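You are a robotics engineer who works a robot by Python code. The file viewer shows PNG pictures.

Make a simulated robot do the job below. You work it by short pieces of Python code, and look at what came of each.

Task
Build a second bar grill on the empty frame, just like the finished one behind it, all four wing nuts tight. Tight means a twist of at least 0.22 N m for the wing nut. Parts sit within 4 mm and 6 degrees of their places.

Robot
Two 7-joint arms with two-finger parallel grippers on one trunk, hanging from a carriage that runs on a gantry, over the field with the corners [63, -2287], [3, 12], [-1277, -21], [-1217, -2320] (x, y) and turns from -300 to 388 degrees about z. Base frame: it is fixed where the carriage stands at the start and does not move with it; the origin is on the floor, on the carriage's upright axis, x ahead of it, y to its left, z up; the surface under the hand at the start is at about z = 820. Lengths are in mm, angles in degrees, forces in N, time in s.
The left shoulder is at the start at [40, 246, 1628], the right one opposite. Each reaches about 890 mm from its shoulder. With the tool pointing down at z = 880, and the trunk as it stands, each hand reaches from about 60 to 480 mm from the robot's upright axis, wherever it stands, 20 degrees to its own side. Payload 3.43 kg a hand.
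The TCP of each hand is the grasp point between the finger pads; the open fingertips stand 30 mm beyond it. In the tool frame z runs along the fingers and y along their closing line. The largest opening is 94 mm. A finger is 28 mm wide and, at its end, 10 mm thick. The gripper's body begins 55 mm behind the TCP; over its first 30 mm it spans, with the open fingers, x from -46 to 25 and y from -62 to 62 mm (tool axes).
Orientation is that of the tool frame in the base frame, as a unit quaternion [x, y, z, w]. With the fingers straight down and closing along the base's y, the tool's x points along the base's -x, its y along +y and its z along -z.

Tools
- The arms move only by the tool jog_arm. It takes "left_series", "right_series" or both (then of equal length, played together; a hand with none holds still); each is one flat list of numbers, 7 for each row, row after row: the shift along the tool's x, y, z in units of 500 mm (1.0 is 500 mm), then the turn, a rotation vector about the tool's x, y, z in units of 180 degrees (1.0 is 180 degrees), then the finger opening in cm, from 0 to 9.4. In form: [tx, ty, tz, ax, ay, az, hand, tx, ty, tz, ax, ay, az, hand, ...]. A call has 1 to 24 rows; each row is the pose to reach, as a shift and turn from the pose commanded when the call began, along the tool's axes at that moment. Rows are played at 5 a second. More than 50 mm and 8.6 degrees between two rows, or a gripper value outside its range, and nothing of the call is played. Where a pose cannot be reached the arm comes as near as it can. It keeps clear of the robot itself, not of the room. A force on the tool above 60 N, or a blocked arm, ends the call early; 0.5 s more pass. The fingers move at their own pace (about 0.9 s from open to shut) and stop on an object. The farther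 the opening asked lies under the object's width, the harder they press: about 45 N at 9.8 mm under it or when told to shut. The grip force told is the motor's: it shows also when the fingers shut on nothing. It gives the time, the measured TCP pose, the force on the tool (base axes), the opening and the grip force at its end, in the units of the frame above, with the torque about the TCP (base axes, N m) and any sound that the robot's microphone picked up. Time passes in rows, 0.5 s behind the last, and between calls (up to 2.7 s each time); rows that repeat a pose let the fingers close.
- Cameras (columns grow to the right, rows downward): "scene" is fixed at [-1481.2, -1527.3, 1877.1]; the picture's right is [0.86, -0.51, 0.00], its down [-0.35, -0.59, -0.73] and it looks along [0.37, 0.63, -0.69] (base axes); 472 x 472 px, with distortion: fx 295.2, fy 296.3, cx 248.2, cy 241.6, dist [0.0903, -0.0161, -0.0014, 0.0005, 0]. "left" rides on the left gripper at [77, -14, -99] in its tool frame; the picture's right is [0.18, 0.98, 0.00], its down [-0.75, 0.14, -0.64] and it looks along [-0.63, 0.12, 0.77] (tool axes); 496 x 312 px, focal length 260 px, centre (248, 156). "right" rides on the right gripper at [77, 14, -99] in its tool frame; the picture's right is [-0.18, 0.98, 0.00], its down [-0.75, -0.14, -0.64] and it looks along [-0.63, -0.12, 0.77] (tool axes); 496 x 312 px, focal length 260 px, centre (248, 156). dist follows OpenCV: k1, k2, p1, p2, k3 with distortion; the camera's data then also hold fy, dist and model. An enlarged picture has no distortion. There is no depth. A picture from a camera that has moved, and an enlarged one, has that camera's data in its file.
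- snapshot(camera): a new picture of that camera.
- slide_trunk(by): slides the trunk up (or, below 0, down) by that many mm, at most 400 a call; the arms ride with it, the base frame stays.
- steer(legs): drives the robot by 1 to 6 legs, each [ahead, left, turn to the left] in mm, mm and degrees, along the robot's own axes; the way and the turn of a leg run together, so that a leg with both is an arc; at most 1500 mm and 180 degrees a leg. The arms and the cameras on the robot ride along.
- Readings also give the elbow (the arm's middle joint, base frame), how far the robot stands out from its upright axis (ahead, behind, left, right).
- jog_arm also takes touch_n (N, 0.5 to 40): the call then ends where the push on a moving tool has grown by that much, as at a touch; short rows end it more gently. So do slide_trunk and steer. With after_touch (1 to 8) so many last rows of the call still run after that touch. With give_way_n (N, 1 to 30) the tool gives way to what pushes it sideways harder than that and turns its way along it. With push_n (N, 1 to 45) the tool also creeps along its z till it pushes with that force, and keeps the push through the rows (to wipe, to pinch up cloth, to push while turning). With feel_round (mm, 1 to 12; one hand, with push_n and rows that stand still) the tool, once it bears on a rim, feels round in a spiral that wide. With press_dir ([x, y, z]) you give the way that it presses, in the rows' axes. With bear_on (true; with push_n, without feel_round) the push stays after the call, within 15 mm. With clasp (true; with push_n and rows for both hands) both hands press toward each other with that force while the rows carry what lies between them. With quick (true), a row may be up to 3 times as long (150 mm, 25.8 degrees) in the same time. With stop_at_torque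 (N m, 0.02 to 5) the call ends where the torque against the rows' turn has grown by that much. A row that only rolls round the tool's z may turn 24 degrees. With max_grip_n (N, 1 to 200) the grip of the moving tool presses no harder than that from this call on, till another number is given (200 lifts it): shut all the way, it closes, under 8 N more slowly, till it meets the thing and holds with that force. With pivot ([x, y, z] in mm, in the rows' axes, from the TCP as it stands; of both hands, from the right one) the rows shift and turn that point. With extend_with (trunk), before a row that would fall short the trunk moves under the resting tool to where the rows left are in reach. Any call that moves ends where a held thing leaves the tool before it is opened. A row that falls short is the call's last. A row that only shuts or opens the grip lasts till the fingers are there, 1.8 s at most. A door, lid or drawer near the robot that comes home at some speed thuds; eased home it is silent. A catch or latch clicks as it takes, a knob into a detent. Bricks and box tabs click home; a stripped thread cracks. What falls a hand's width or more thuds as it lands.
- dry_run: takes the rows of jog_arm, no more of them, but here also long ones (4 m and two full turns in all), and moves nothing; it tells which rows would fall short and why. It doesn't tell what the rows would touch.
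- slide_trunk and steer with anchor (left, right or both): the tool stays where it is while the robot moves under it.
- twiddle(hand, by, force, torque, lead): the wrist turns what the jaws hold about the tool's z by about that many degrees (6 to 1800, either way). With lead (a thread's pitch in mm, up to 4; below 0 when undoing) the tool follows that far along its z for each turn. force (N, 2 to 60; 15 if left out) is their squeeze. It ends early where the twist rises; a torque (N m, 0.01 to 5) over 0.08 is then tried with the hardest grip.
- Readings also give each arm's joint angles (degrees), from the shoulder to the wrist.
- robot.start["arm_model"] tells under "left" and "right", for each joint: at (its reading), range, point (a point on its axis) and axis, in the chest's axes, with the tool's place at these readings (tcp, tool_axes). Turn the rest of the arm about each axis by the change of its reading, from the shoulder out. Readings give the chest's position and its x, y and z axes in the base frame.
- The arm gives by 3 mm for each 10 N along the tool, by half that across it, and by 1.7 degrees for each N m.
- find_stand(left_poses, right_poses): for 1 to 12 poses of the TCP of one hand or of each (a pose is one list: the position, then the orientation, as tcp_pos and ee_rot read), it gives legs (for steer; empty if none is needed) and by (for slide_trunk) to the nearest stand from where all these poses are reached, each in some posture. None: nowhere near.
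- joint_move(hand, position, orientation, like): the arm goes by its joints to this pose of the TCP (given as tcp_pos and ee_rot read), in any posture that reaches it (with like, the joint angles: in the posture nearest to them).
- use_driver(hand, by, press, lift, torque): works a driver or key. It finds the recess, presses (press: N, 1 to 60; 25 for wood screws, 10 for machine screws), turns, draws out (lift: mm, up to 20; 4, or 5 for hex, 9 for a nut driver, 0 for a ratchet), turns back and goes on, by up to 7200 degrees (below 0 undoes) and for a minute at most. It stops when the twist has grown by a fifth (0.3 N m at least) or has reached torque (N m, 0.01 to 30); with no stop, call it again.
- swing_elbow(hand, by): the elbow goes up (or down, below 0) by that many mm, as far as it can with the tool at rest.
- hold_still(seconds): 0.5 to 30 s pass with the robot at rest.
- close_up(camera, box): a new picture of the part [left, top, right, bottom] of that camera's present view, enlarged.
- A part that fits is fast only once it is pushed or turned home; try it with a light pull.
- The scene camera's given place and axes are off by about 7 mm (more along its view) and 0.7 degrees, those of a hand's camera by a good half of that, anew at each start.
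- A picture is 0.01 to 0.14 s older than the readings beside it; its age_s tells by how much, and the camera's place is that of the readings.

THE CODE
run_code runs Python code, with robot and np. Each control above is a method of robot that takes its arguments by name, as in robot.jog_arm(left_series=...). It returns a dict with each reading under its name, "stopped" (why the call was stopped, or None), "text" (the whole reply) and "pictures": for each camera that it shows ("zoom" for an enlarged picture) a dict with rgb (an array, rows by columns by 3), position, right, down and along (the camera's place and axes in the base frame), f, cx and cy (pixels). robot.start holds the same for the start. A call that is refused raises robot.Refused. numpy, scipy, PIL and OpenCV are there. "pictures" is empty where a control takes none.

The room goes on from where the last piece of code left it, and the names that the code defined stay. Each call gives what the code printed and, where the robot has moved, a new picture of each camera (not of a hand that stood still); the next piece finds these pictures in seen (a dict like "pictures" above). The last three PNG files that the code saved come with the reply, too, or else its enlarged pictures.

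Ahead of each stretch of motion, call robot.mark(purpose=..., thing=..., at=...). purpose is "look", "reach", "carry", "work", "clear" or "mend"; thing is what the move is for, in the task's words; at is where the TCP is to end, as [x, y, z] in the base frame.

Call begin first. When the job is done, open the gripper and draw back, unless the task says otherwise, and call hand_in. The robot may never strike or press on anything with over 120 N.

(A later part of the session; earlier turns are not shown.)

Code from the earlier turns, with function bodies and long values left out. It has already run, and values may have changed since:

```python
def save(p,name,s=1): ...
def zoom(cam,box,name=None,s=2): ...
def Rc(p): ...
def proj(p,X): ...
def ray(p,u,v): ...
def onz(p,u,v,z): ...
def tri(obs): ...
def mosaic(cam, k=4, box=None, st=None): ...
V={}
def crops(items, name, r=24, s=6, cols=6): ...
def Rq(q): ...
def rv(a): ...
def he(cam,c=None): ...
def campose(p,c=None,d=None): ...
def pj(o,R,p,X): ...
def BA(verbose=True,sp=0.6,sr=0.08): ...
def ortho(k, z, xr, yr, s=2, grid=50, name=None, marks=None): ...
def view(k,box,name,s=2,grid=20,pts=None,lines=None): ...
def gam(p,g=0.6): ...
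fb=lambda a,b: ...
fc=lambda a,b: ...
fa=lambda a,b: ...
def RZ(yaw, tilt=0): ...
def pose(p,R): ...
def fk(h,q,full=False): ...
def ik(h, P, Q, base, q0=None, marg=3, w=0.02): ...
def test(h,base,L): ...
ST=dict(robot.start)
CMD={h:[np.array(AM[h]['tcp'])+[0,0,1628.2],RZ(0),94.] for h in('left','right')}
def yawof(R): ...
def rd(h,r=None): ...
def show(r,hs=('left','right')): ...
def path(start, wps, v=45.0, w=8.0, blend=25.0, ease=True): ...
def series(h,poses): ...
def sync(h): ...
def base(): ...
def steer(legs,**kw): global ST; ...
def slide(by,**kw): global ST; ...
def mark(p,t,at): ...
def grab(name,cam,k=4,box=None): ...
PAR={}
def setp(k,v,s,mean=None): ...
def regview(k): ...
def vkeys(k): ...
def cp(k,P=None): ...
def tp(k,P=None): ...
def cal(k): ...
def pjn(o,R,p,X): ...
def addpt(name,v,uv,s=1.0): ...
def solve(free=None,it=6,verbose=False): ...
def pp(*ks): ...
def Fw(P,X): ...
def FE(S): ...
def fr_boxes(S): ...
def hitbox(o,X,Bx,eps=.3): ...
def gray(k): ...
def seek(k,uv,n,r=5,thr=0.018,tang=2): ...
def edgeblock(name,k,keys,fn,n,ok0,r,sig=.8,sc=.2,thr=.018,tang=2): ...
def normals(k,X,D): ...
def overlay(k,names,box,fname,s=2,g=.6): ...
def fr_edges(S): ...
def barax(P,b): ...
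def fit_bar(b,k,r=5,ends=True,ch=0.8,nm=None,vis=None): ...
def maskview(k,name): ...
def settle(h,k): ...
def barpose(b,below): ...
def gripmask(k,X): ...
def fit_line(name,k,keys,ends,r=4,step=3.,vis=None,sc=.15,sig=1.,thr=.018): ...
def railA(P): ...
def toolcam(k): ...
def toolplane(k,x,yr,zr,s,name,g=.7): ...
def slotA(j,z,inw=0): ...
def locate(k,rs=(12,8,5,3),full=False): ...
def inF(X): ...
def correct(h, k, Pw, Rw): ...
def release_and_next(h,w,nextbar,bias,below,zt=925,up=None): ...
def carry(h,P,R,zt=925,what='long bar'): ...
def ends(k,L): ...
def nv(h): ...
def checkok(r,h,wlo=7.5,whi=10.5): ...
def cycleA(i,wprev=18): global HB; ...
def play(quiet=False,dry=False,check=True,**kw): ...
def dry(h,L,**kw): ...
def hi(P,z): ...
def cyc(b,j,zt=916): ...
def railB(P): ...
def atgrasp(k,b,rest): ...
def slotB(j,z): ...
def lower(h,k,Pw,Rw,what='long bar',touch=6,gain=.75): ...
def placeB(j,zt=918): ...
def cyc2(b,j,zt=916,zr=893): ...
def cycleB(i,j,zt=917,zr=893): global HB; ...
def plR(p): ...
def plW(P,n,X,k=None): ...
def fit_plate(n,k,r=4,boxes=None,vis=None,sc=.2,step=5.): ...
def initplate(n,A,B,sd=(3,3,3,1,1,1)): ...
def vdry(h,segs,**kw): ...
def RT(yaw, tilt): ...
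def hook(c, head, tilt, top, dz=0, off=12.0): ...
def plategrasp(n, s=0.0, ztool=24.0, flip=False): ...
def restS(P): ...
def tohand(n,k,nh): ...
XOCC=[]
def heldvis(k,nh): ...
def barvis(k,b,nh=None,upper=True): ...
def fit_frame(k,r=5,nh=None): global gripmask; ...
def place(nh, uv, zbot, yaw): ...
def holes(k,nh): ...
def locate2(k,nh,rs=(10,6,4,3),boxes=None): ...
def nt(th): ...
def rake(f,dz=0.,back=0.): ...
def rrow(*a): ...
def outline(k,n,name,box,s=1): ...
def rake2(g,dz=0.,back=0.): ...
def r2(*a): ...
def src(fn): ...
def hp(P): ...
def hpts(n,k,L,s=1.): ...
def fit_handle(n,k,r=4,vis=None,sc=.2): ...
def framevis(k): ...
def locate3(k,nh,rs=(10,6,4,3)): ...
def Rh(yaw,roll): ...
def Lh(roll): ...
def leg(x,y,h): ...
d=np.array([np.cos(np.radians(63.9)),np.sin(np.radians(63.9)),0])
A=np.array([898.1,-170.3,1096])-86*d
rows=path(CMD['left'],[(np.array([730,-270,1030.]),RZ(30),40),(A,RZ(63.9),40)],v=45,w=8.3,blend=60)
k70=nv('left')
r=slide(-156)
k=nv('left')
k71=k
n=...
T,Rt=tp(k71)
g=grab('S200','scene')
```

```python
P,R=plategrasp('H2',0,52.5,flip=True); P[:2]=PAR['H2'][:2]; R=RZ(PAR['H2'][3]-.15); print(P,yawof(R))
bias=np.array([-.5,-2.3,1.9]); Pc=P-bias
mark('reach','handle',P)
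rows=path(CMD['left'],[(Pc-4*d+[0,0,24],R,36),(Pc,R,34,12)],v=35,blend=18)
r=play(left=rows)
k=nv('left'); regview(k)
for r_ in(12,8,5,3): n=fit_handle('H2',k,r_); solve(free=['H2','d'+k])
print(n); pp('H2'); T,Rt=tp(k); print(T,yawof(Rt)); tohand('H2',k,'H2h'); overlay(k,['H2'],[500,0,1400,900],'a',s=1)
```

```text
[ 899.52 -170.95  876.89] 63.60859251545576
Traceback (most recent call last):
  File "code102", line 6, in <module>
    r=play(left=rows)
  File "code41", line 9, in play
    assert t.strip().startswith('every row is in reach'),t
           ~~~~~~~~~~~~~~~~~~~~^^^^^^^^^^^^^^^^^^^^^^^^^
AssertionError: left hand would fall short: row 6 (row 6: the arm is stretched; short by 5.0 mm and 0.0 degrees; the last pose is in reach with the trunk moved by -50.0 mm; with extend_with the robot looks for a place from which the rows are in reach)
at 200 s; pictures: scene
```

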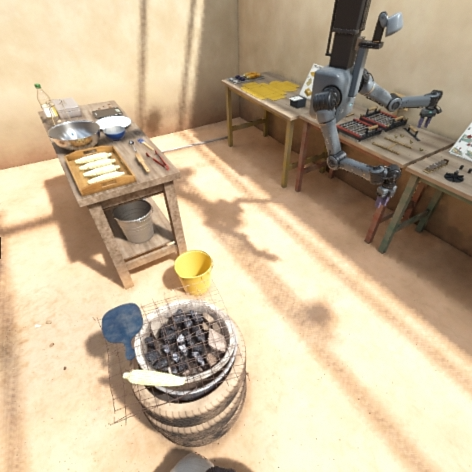

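```python
R=Rh(PAR['H2'][3]-.15,-5); dc=PAR['H2'][:3]+[0,0,38.45]-3*d; P=dc-R[:,2]*14; Pc=P-bias; print(P)
rows=path(CMD['left'],[(Pc-4*d-24*R[:,2],R,36),(Pc,R,34,12)],v=35,blend=18)
t=play(left=rows,dry=True)
test('left',(-.7,-124,-67.6,1415),Lh(-5)[2:])
if t['text'].strip().startswith('every'):
    mark('reach','handle',P)
    r=play(left=rows)
    k=nv('left'); regview(k)
    for r_ in(12,8,5,3): n=fit_handle('H2',k,r_); solve(free=['H2','d'+k])
    print(n); pp('H2'); T,Rt=tp(k); print(T,yawof(Rt)); tohand('H2',k,'H2h'); overlay(k,['H2'],[500,0,1400,900],'a',s=1)
    print('dowel in tool',Rt.T@(PAR['H2'][:3]+[0,0,38.45]-T))
```

```text
[ 897.11 -173.1   876.78]
6 rows: every row is in reach
tool z [ 0.08 -0.04 -1.  ]
left (-0.7, -124, -67.6, 1415)
  left       err    0.0 q [  -3.   13.  112.   84.   11. -100.  -53.] elbow [ 326.   -1. 1092.]
  leftup     err    0.0 q [  -5.   13.  110.   91.   14. -108.  -54.] elbow [ 324.    9. 1094.]
t 201.9 stopped: None
  left [ 896.9 -173.3  875.8] yaw 63.66 d_cmd [-0.71 -2.5   0.92] [-0.05  0.1   0.05] F [0.4, -0.4, -0.2] T [-0.03, -0.02, -0.02] w 35.3 g 0.0 q [ 43.  43.  45.  25.  26. -77.  46.]
  | left joints allow a turn about the tool's z of: [280.0, -130.0]
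74
H2 [ 899.52 -170.89  824.22   63.79   -0.19    0.06] +- [0.07 0.11 0.25 0.04 0.08 0.09]
[ 897.02 -173.54  876.08] 63.57373033488561
in hand before closing [ -3.58  -3.36 -51.75] [ 0.2   0.31 -4.93]
dowel in tool [-3.51  0.09 13.44]
at 202 s; pictures: scene, left, a.png
```

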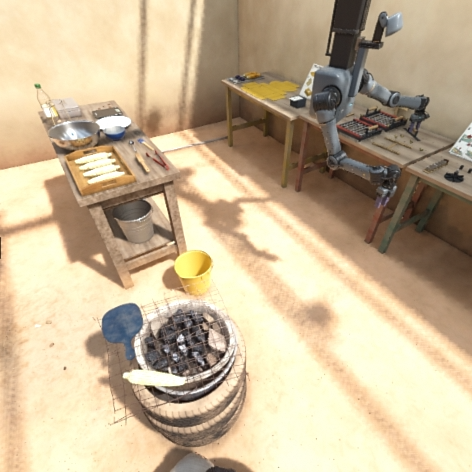

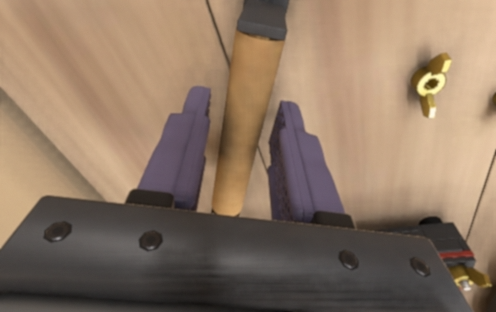

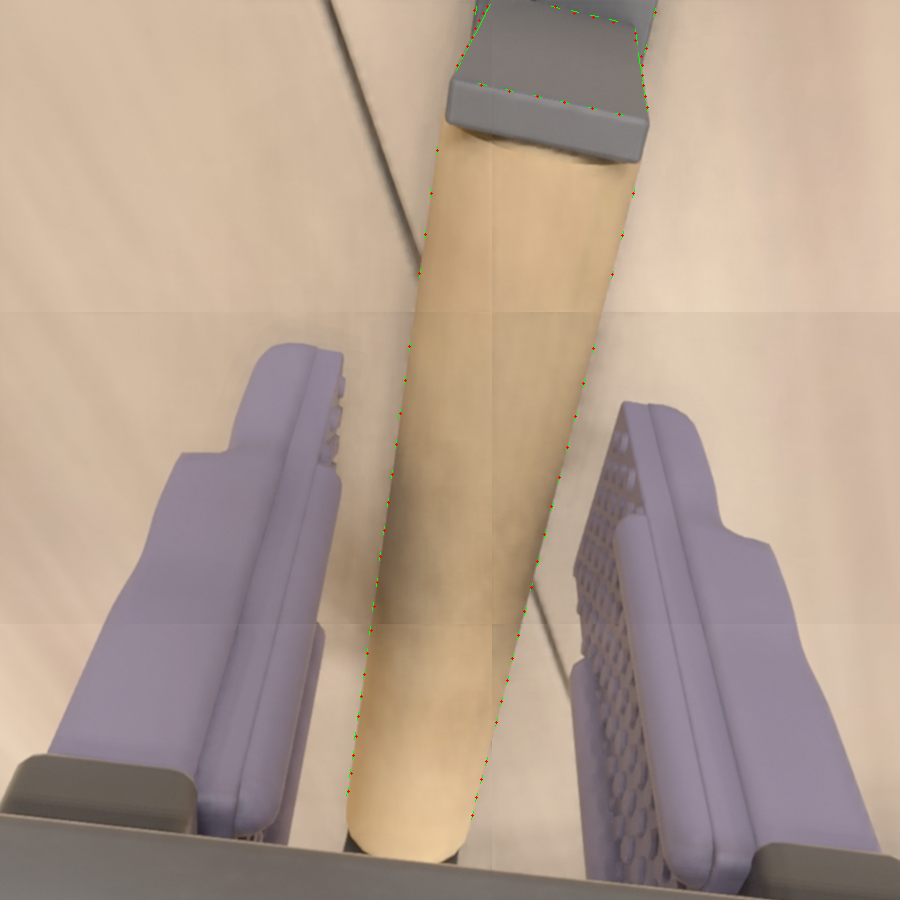

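```python
setp('H2h',[-3.55,-3.27,-51.75,0,.2,-4.93],[.3,1,.5,.5,.5,.7])
P0,R0,_=CMD['left']; P0=P0.copy()
r=play(left=[(P0,R0,0)]); checkok(r,'left',16,21)
P,R=place('H2h',(0,135.15),PAR['F'][2]+28,180); print(P,yawof(R),R[:,2])
mark('carry','handle',P-[0,0,24])
r=slide(120); checkok(r,'left',16,21)
k=nv('left'); regview(k)
for r_ in(10,6,4,3): n=fit_handle('H2h',k,r_); solve(free=['H2h'])
pp('H2h'); overlay(k,['H2h'],[700,0,1300,900],'a',s=1)
P,R=place('H2h',(0,135.15),PAR['F'][2]+28,180); Pc=P-np.array([-1.5,-1.3,1.3])
rows=path(CMD['left'],[(np.array([640,150,985.]),rv([0,0,5])@R,0),(Pc+[0,0,14],R,0,30),(Pc,R,0,8)],v=42,blend=25)
play(left=rows,dry=True)
for p in rows: print(p[0],round(yawof(p[1]),1))
```

```text
t 202.6 stopped: None
  left [ 897.4 -171.6  877.5] yaw 63.66 d_cmd [-0.21 -0.8   2.62] [-0.05  0.1   0.05] F [-0.9, 0.8, 0.3] T [-0.04, 0.02, 0.05] w 19.0 g 45.2 q [ 43.  43.  45.  25.  26. -77.  47.]
  | left joints allow a turn about the tool's z of: [280.0, -130.0]
[572.93 243.43 937.89] 1.4315626972420357 [-0.   -0.09 -1.  ]
t 204.7 stopped: None
  left [ 896.2 -172.1  995.1] yaw 63.66 d_cmd [-1.41 -1.3   0.22] [-0.05  0.1   0.05] F [-0.3, 0.9, -1.4] T [-0.02, 0.0, -0.01] w 18.9 g 45.3 q [ 43.  43.  45.  26.  26. -77.  47.]
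  right [ -68.  -705.9  971. ] yaw -95.35 d_cmd [-0.9  1.  -0.5] [ 0.    0.   -0.08] F [1.1, 0.0, 0.6] T [-0.03, 0.0, 0.04] w 36.4 g 0.1 q [  19.   -6.   21.   86.  -44. -107.   52.]
(-0.8, -124.3, -67.6, 1419.1)
H2h [ -2.98  -3.63 -51.81   0.11   0.89  -5.04] +- [0.19 0.16 0.37 0.1  0.22 0.2 ]
17 rows: left hand would fall short: row 16, 17 (row 16: joint 3, 5 at its end (1 is at the shoulder); short by 7.0 mm and 0.0 degrees; another posture of the arm reaches the last pose; with extend_with the robot looks for a place from which the rows are in reach)
[ 883.82 -153.63  994.35] 60.5
[ 858.75 -122.41  993.39] 55.0
[833.67 -91.18 992.43] 49.4
[808.6  -59.96 991.47] 43.8
[783.53 -28.74 990.51] 38.2
[758.45   2.49 989.54] 32.7
[733.38  33.71 988.58] 27.1
[708.31  64.94 987.62] 21.5
[683.24  96.16 986.66] 15.9
[658.16 127.38 985.7 ] 10.4
[635.99 156.29 981.96] 6.3
[619.65 179.88 974.16] 4.7
[604.22 202.53 965.94] 3.5
[588.79 225.18 957.72] 2.3
[577.39 241.92 948.8 ] 1.5
[575.63 244.51 940.15] 1.3
[575.63 244.51 936.71] 1.3
at 205 s; pictures: scene, right, left, a.png
```

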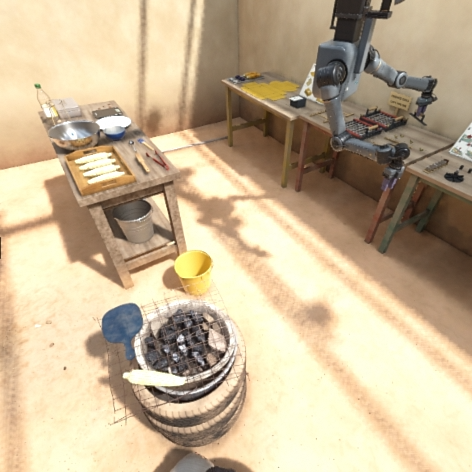

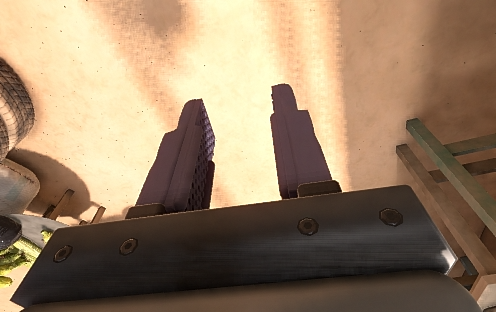

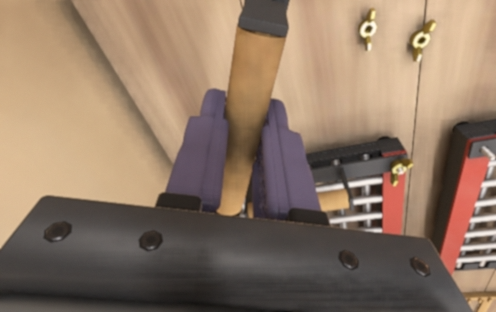

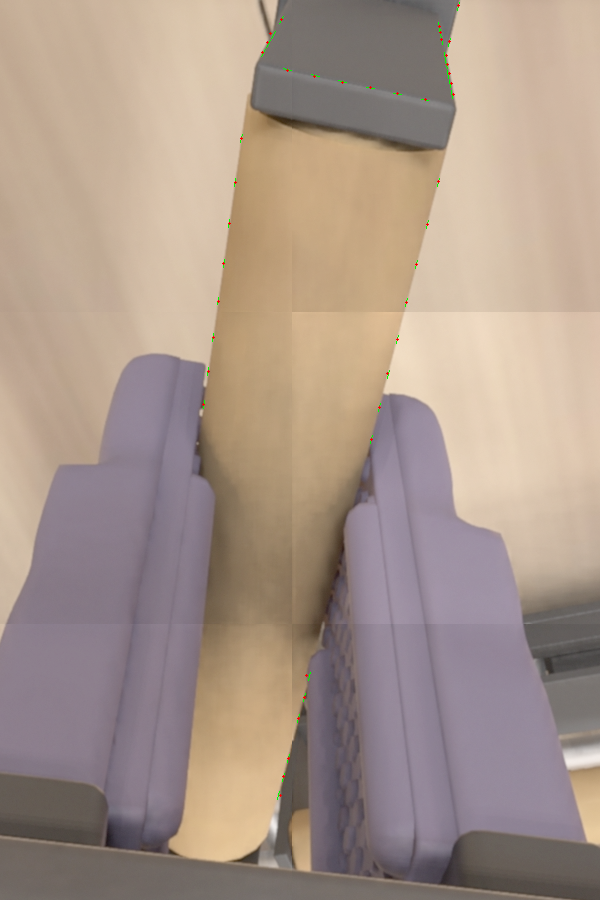

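```python
def dr_(rows,h='left'):
    ii=np.linspace(0,len(rows)-1,min(len(rows),24)).round().astype(int)
    t=robot.dry_run(**{h+'_series':series(h,[rows[i] for i in ii])}); return t
P2,R2=place('H2h',(0,135.15),PAR['F'][2]+28,0); print(P2,yawof(R2))
rowsb=path(CMD['left'],[(np.array([640,150,985.]),rv([0,0,-8])@R2,0),(P2+[0,0,14],R2,0,30),(P2-[0,0,26],R2,0,20)],v=42,blend=25)
t=dr_(rowsb); print(t)
rowsa=path(CMD['left'],[(np.array([640,150,985.]),rv([0,0,5])@R,0),(P+[0,0,14],R,0,30),(P-[0,0,26],R,0,20)],v=42,blend=25)
print(dr_(rowsa)['text'])
for hd in(-60,-54,-45):
    print(hd); vdry('left',[((-67.6,1419),[((800,-50,990),RZ(40))]),((hd,1419),[((700,80,985),RZ(20)),(P+[0,0,14],R),(P-[0,0,26],R)])])
print(ST['left_elbow'])
```

```text
[578.54 241.44 938.01] -178.68234027644863
{'stopped': None, 'text': 'every row is in reach', 'every row is in reach': '', 'pictures': {}}
left hand would fall short: row 16, 17 (row 16: joint 3, 5 at its end (1 is at the shoulder); short by 20.0 mm and 1.0 degrees; another posture of the arm reaches the last pose; with extend_with the robot looks for a place from which the rows are in reach)
-60
4 every row is in reach
-54
4 every row is in reach
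-45
4 every row is in reach
[537.0, -133.4, 1264.5]
at 205 s; pictures: scene
```

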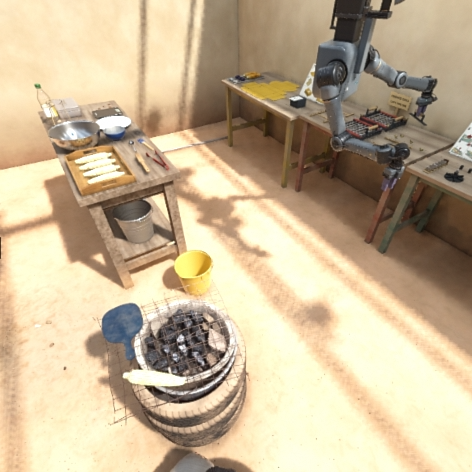

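```python
Pc=P2-np.array([-1.3,-1.,.8])
rows=path(CMD['left'],[(np.array([640,150,988.]),rv([0,0,-10])@R2,0),(Pc+[0,0,16],R2,0,30),(Pc,R2,0,8)],v=42,w=8.3,blend=25)
mark('carry','handle',P2-[0,0,24])
r=play(left=rows); checkok(r,'left',16,21); print(len(rows),r['left_elbow'])
k=nv('left'); H=locate3(k,'H2h'); save(V[k],'a.png',.6); overlay(k,['H2h'],[700,0,1300,900],'b',s=1)
```

```text
t 209.0 stopped: None
  left [579.2 240.1 938.1] yaw -178.70 d_cmd [-0.64 -2.34  0.89] [-0.01 -0.09 -0.02] F [-0.2, -0.1, -2.4] T [-0.01, 0.0, 0.02] w 18.9 g 44.6 q [ -13.   12.   90.   85.   63. -100.   96.]
  | left joints allow a turn about the tool's z of: [360.0, -90.0]
20 [307.8, 39.7, 1105.3]
Traceback (most recent call last):
  File "code106", line 6, in <module>
    k=nv('left'); H=locate3(k,'H2h'); save(V[k],'a.png',.6); overlay(k,['H2h'],[700,0,1300,900],'b',s=1)
                    ~~~~~~~^^^^^^^^^
  File "code91", line 9, in locate3
    for r_ in (12,)+rs: n=fit_handle(nh,k,r_); solve(free=[nh])
                          ~~~~~~~~~~^^^^^^^^^
  File "code88", line 23, in fit_handle
    for u in np.linspace(-.9,.9,24): add(u*ui_,np.cos(ph)*dr_,dz_+np.sin(ph)*dr_,[1,0,0],1)
                                               ~~~~~~~~~~^~~~
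TypeError: unsupported operand type(s) for *: 'float' and 'function'
at 209 s; pictures: scene, left, 1533_zoom.png, 1534_zoom.png, 1535_zoom.png
```

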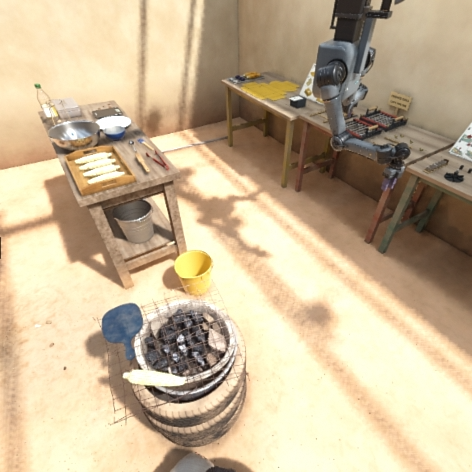

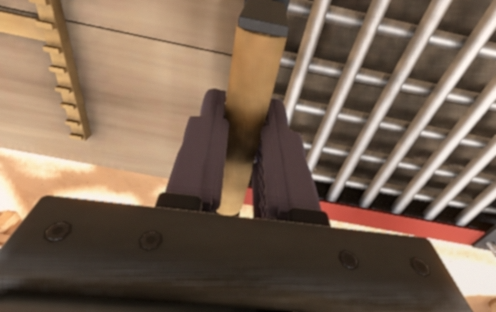

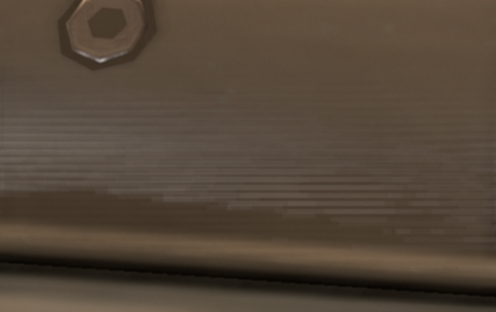

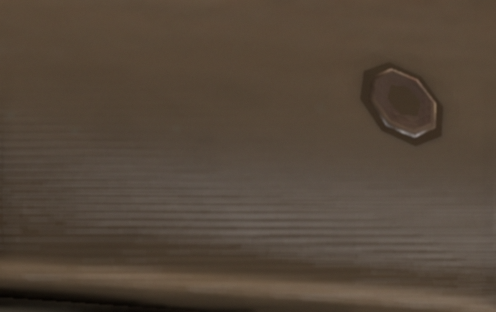

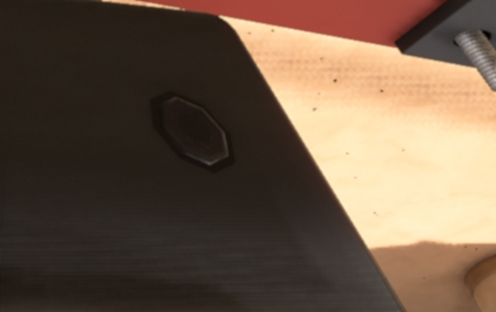

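```python
dryrows=dr_
a_,b_,t_,hx_,hr_,ui_,uo_,uw_,ut_,dr_,dz_=np.eye(11); z_=np.zeros(11)
H=locate3(k,'H2h'); save(V[k],'a.png',.6); overlay(k,['H2h'],[700,0,1300,900],'b',s=1)
```

```text
L74 [17, 209, 88] 47 pose [578.46 240.89 938.11] yaw -178.66 minus cmd [-1.37 -1.55  0.89] [-0.15 -0.15  0.01] d [-0.14  1.01  0.22 -0.1  -0.07  0.08] sd [0.15 0.11 0.23 0.05 0.06 0.04]
H2h [ -2.94  -3.55 -51.61   0.04   0.86  -5.03] +- [0.17 0.15 0.37 0.09 0.2  0.18]
  holes in frame [112.23 134.39  28.63] [-112.04  134.65   27.96]
at 209 s; pictures: a.png, b.png
```

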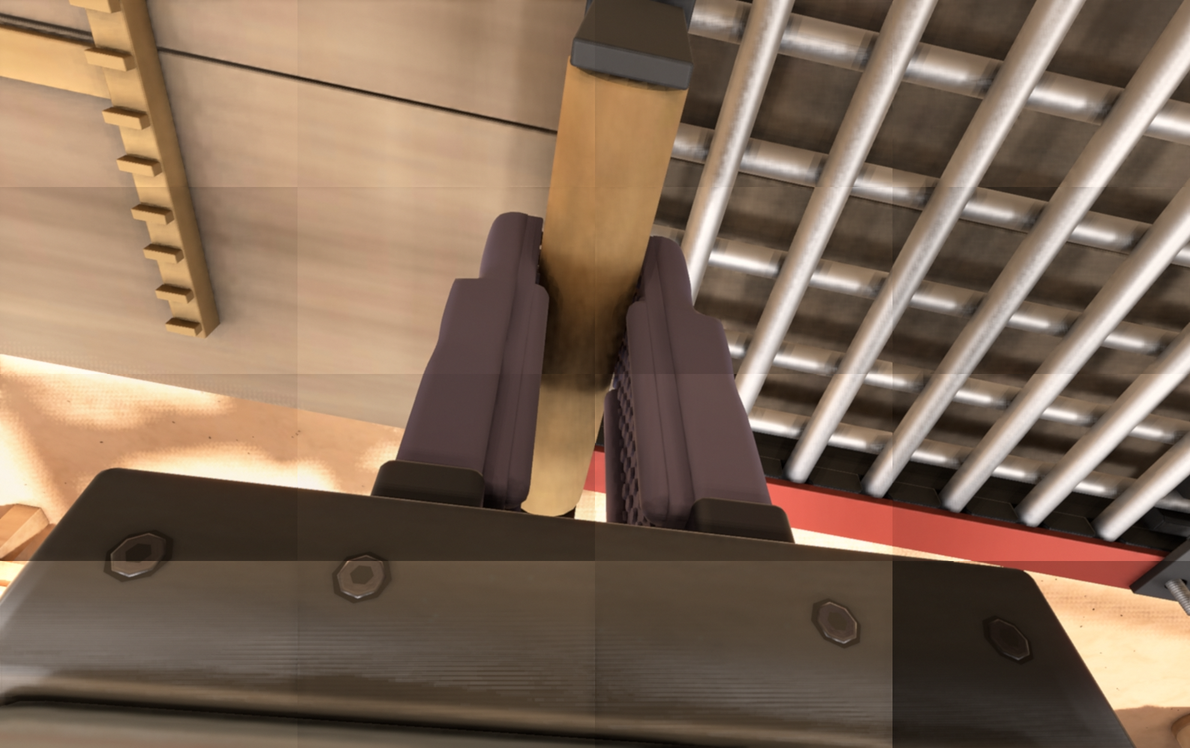

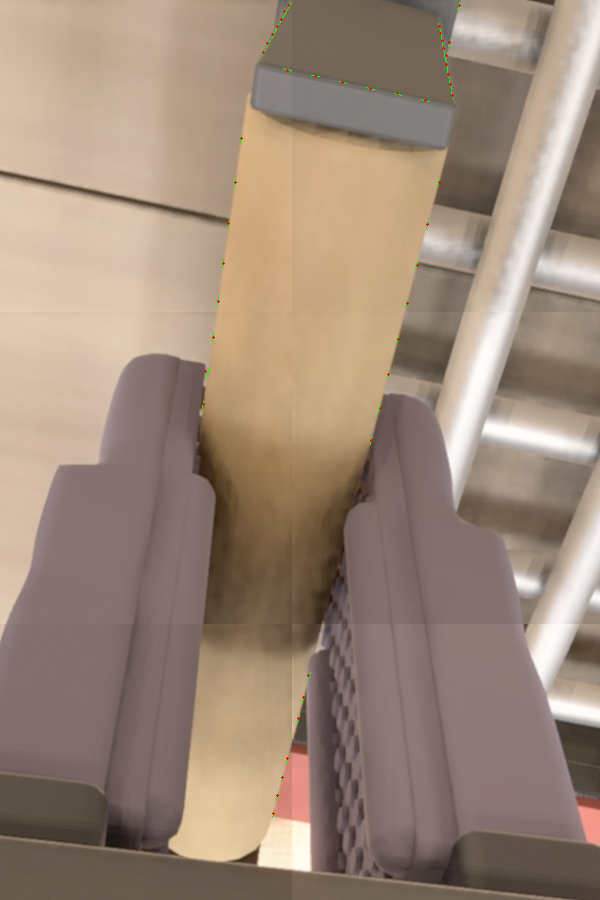

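```python
P0,R0,_=CMD['left']; P0=P0.copy(); dxy=np.array([0,.4,0])
rows=[(P0+dxy-[0,0,d_],R0,0) for d_ in (2.5,4.5,6.5,8.5,11,15,19,22.5,24.5,25.5)]
mark('carry','handle',rows[-1][0])
r=play(left=rows,touch_n=3.5)
if r['stopped']: sync('left')
k=nv('left'); H=locate3(k,'H2h'); save(V[k],'a.png',0.6)
```

```text
t 211.7 stopped: stopped in row 10 (left hand): the force on the tool changed by as much as was asked; the commanded pose now lies on the row's line, as far along as the tool got
  left [578.9 242.4 915.2] yaw -178.60 d_cmd [-0.94 -0.44  3.49] [-0.12  0.25  0.11] F [0.6, -0.1, -0.2] T [-0.04, 0.16, 0.04] w 18.9 g 45.4 q [ -9.  13.  93.  82.  62. -94.  94.]
  | left joints allow a turn about the tool's z of: [360.0, -100.0] | stopped in row 10 (left hand): the force on the tool changed by as much as was asked; the commanded pose now lies on the row's line, as far along as the tool got
L75 [9, 194, 77] 45 pose [578.05 242.02 915.26] yaw -178.58 minus cmd [-0.85 -0.38  0.06] [-0.04  0.    0.02] d [-0.37 -0.2   0.12 -0.09 -0.05  0.07] sd [0.14 0.1  0.22 0.06 0.06 0.04]
H2h [ -2.94  -3.67 -51.64   0.01   0.89  -5.16] +- [0.18 0.15 0.37 0.09 0.21 0.19]
  holes in frame [111.46 135.55   4.92] [-112.81  135.49    5.94]
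at 212 s; pictures: scene, left, a.png
```

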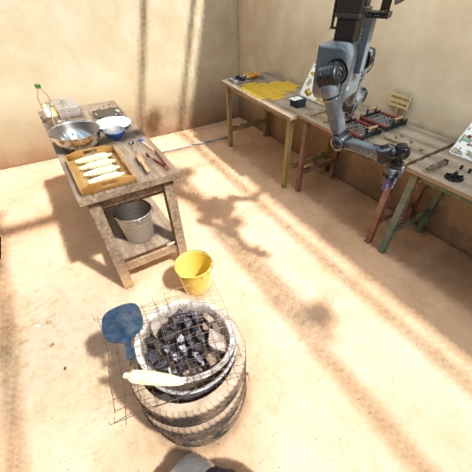

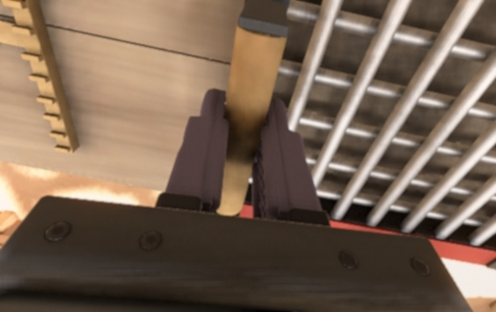

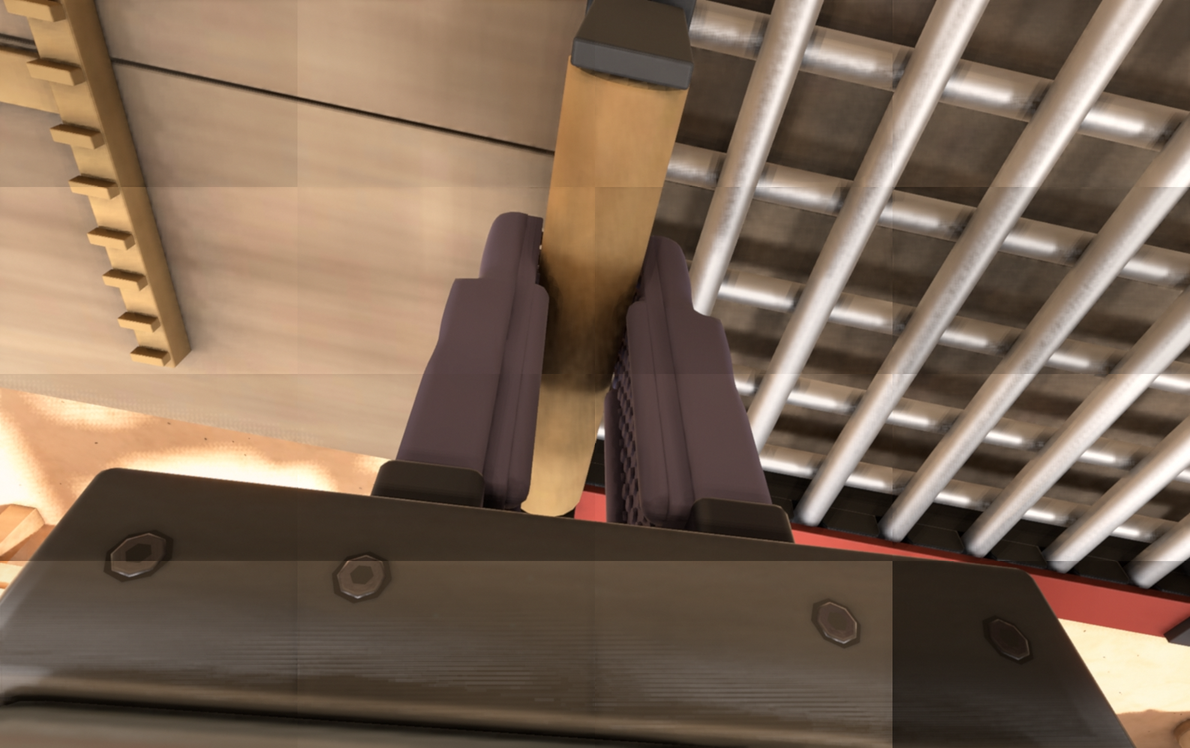

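```python
P0,R0,_=CMD['left']; P0=P0.copy()
mark('clear','handle',P0-R0[:,2]*55)
r=play(left=[(P0,R0,34)]+path([P0,R0,34],[(P0-R0[:,2]*55,R0,36)],v=25))
k=nv('left'); 
XOCC.append([(-123,124.2,3),(123,146.2,6.4)]); XOCC.append([(-57,124.8,6),(57,145.5,55.5)])
locate2(k,None)
initplate('H4',Fw(PAR,[-112.1,135.15,6.35]),Fw(PAR,[112.1,135.15,6.35]),sd=(1,1,1.5,1,.5,1))
for r_ in (8,5,3): n=fit_handle('H4',k,r_); solve(free=['H4'])
pp('H4'); print(n,inF(plW(PAR,'H4',[[-112.1,0,-3.18],[112.1,0,-3.18]]))); overlay(k,['H4'],[800,500,1100,800],'b',s=3); save(gam(V[k],.7),'a.png',.6)
it=[]
for nn in 'ABCD':
    for kk in ('L61','L66','L68','L69','L70','L71','L72','L73'):
        u,v=proj(cal(kk),PAR['pnut'+nn])
        if 30<u<1950 and 30<v<1200 and not gripmask(kk,PAR['pnut'+nn][None])[0]: it.append((kk,u,v,nn+kk))
print(len(it),[PAR['pnut'+n] for n in 'ABCD']); crops(it,'c',r=85,s=2,cols=5)
```

```text
t 214.0 stopped: None
  left [578.6 236.4 970. ] yaw -178.48 d_cmd [ 0.19 -1.27  0.01] [ 0.11 -0.    0.12] F [-0.1, -1.0, 0.1] T [0.01, 0.02, -0.01] w 41.2 g 0.0 q [ -20.   12.   85.   90.   65. -108.  101.]
  | left joints allow a turn about the tool's z of: [130.0, -80.0]
L76 [22, 232, 109] pose [578.22 237.45 969.99] yaw -178.48 minus cmd [-0.19 -0.22 -0.  ] [ 0.04 -0.1   0.1 ] d [ 0.25  0.97 -0.02 -0.06 -0.12  0.06] sd [0.18 0.12 0.23 0.05 0.06 0.04]
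H4 [576.33 242.32 861.21   1.43  -0.     0.  ] 224.19999999999996
H4 [576.03 243.2  862.85   1.52  -0.09  -0.13] +- [0.51 0.19 0.57 0.08 0.17 0.3 ]
75 [[-112.37  135.86    4.64]
 [ 111.83  136.2     4.97]]
11 [array([ 750.42, -139.03,  829.97]), array([ 795.26, -160.41,  830.11]), array([ 768.  , -266.9 ,  829.72]), array([ 718.58, -390.92,  830.48])]
at 214 s; pictures: scene, left, b.png, a.png, c.png
```

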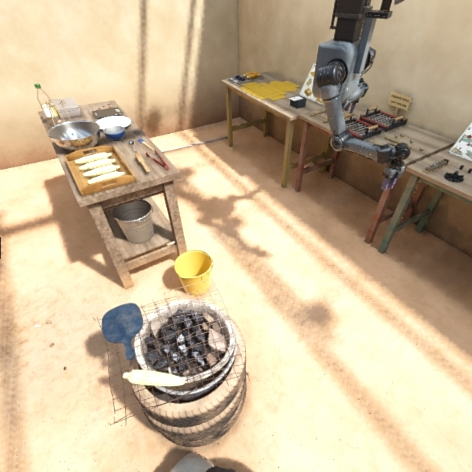

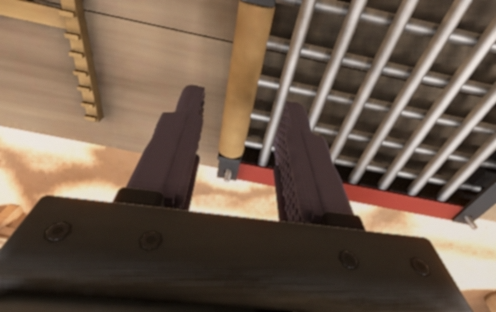

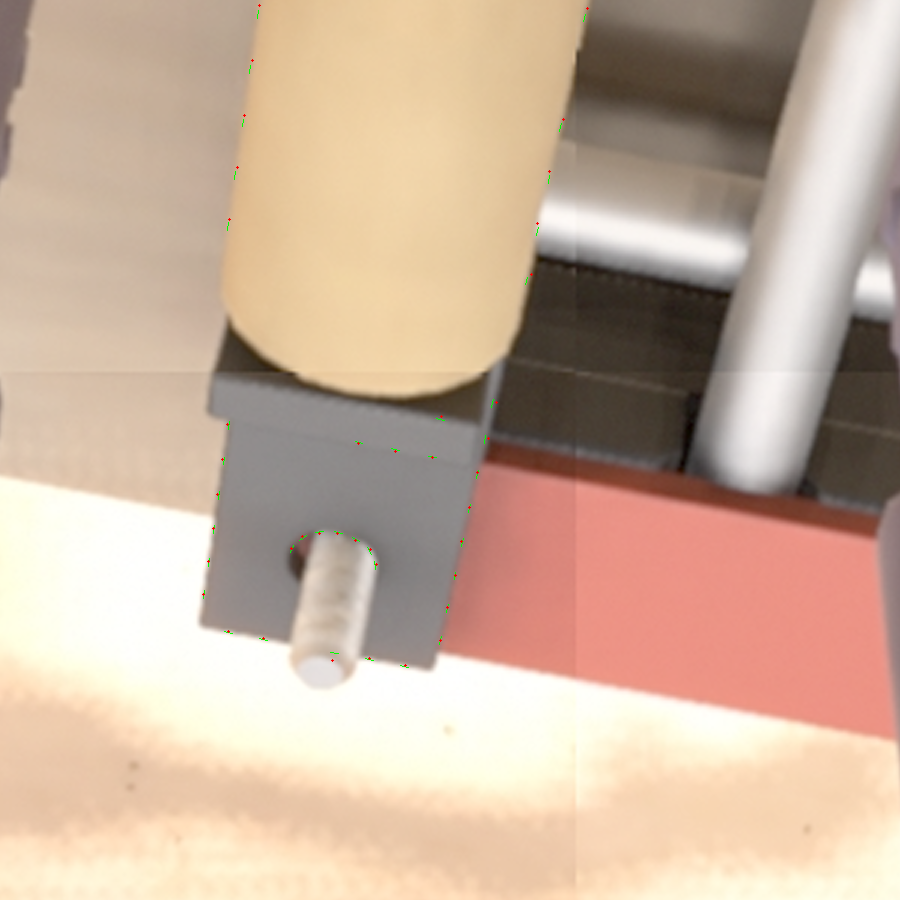

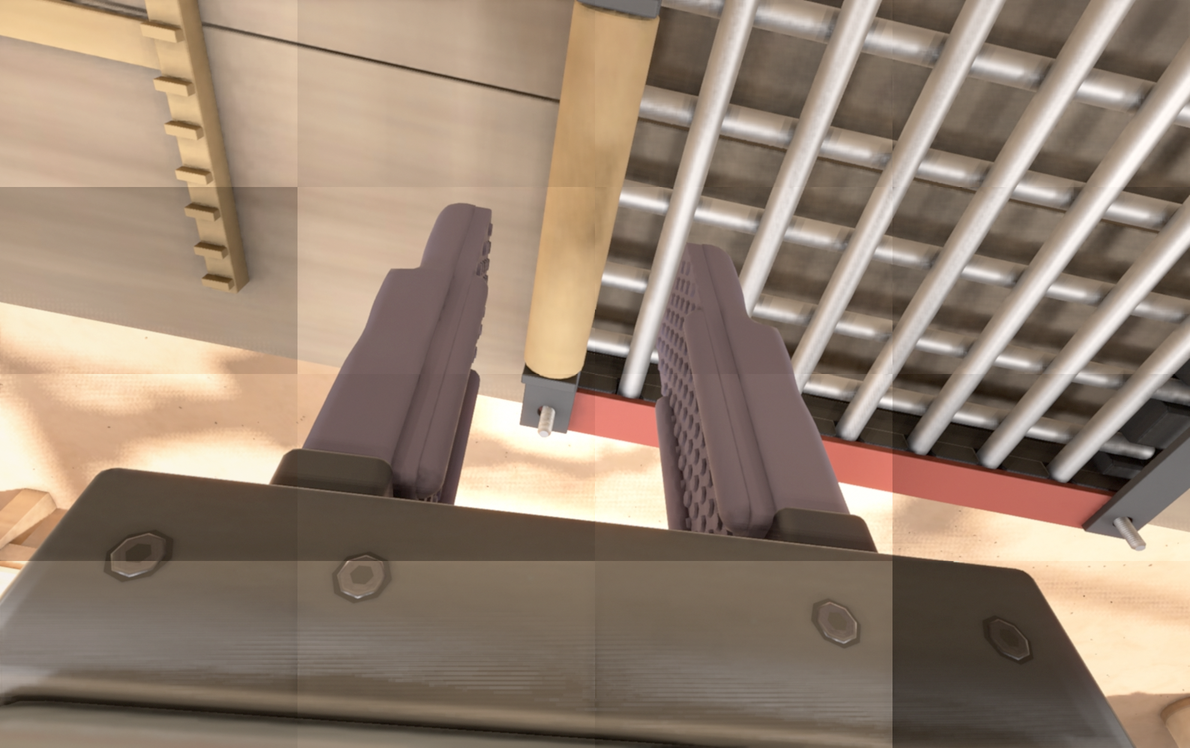

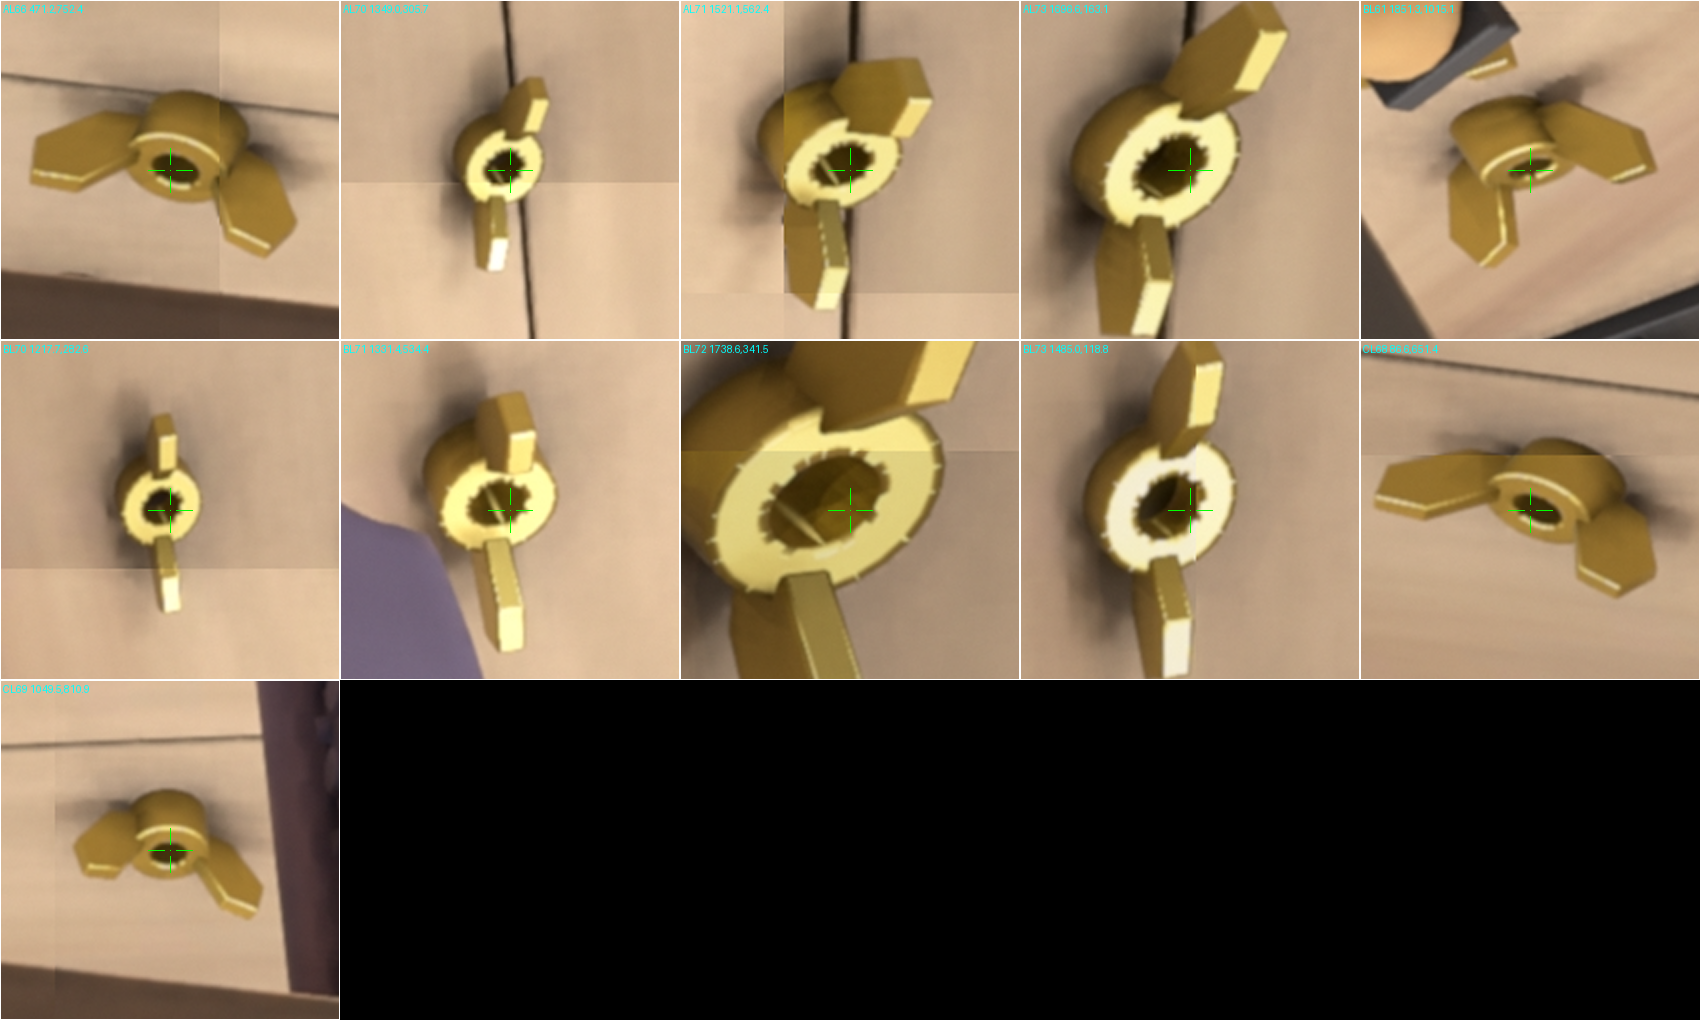

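```python
view(gam(V['L66'],.8),[390,690,550,810],'a',s=6,grid=10)
view(gam(V['L73'],.8),[1740,85,1900,300],'b',s=5,grid=10)
view(gam(V['L72'],.8),[1620,190,1830,490],'c',s=4,grid=10)
```

```text
at 214 s; pictures: a.png, b.png, c.png
```

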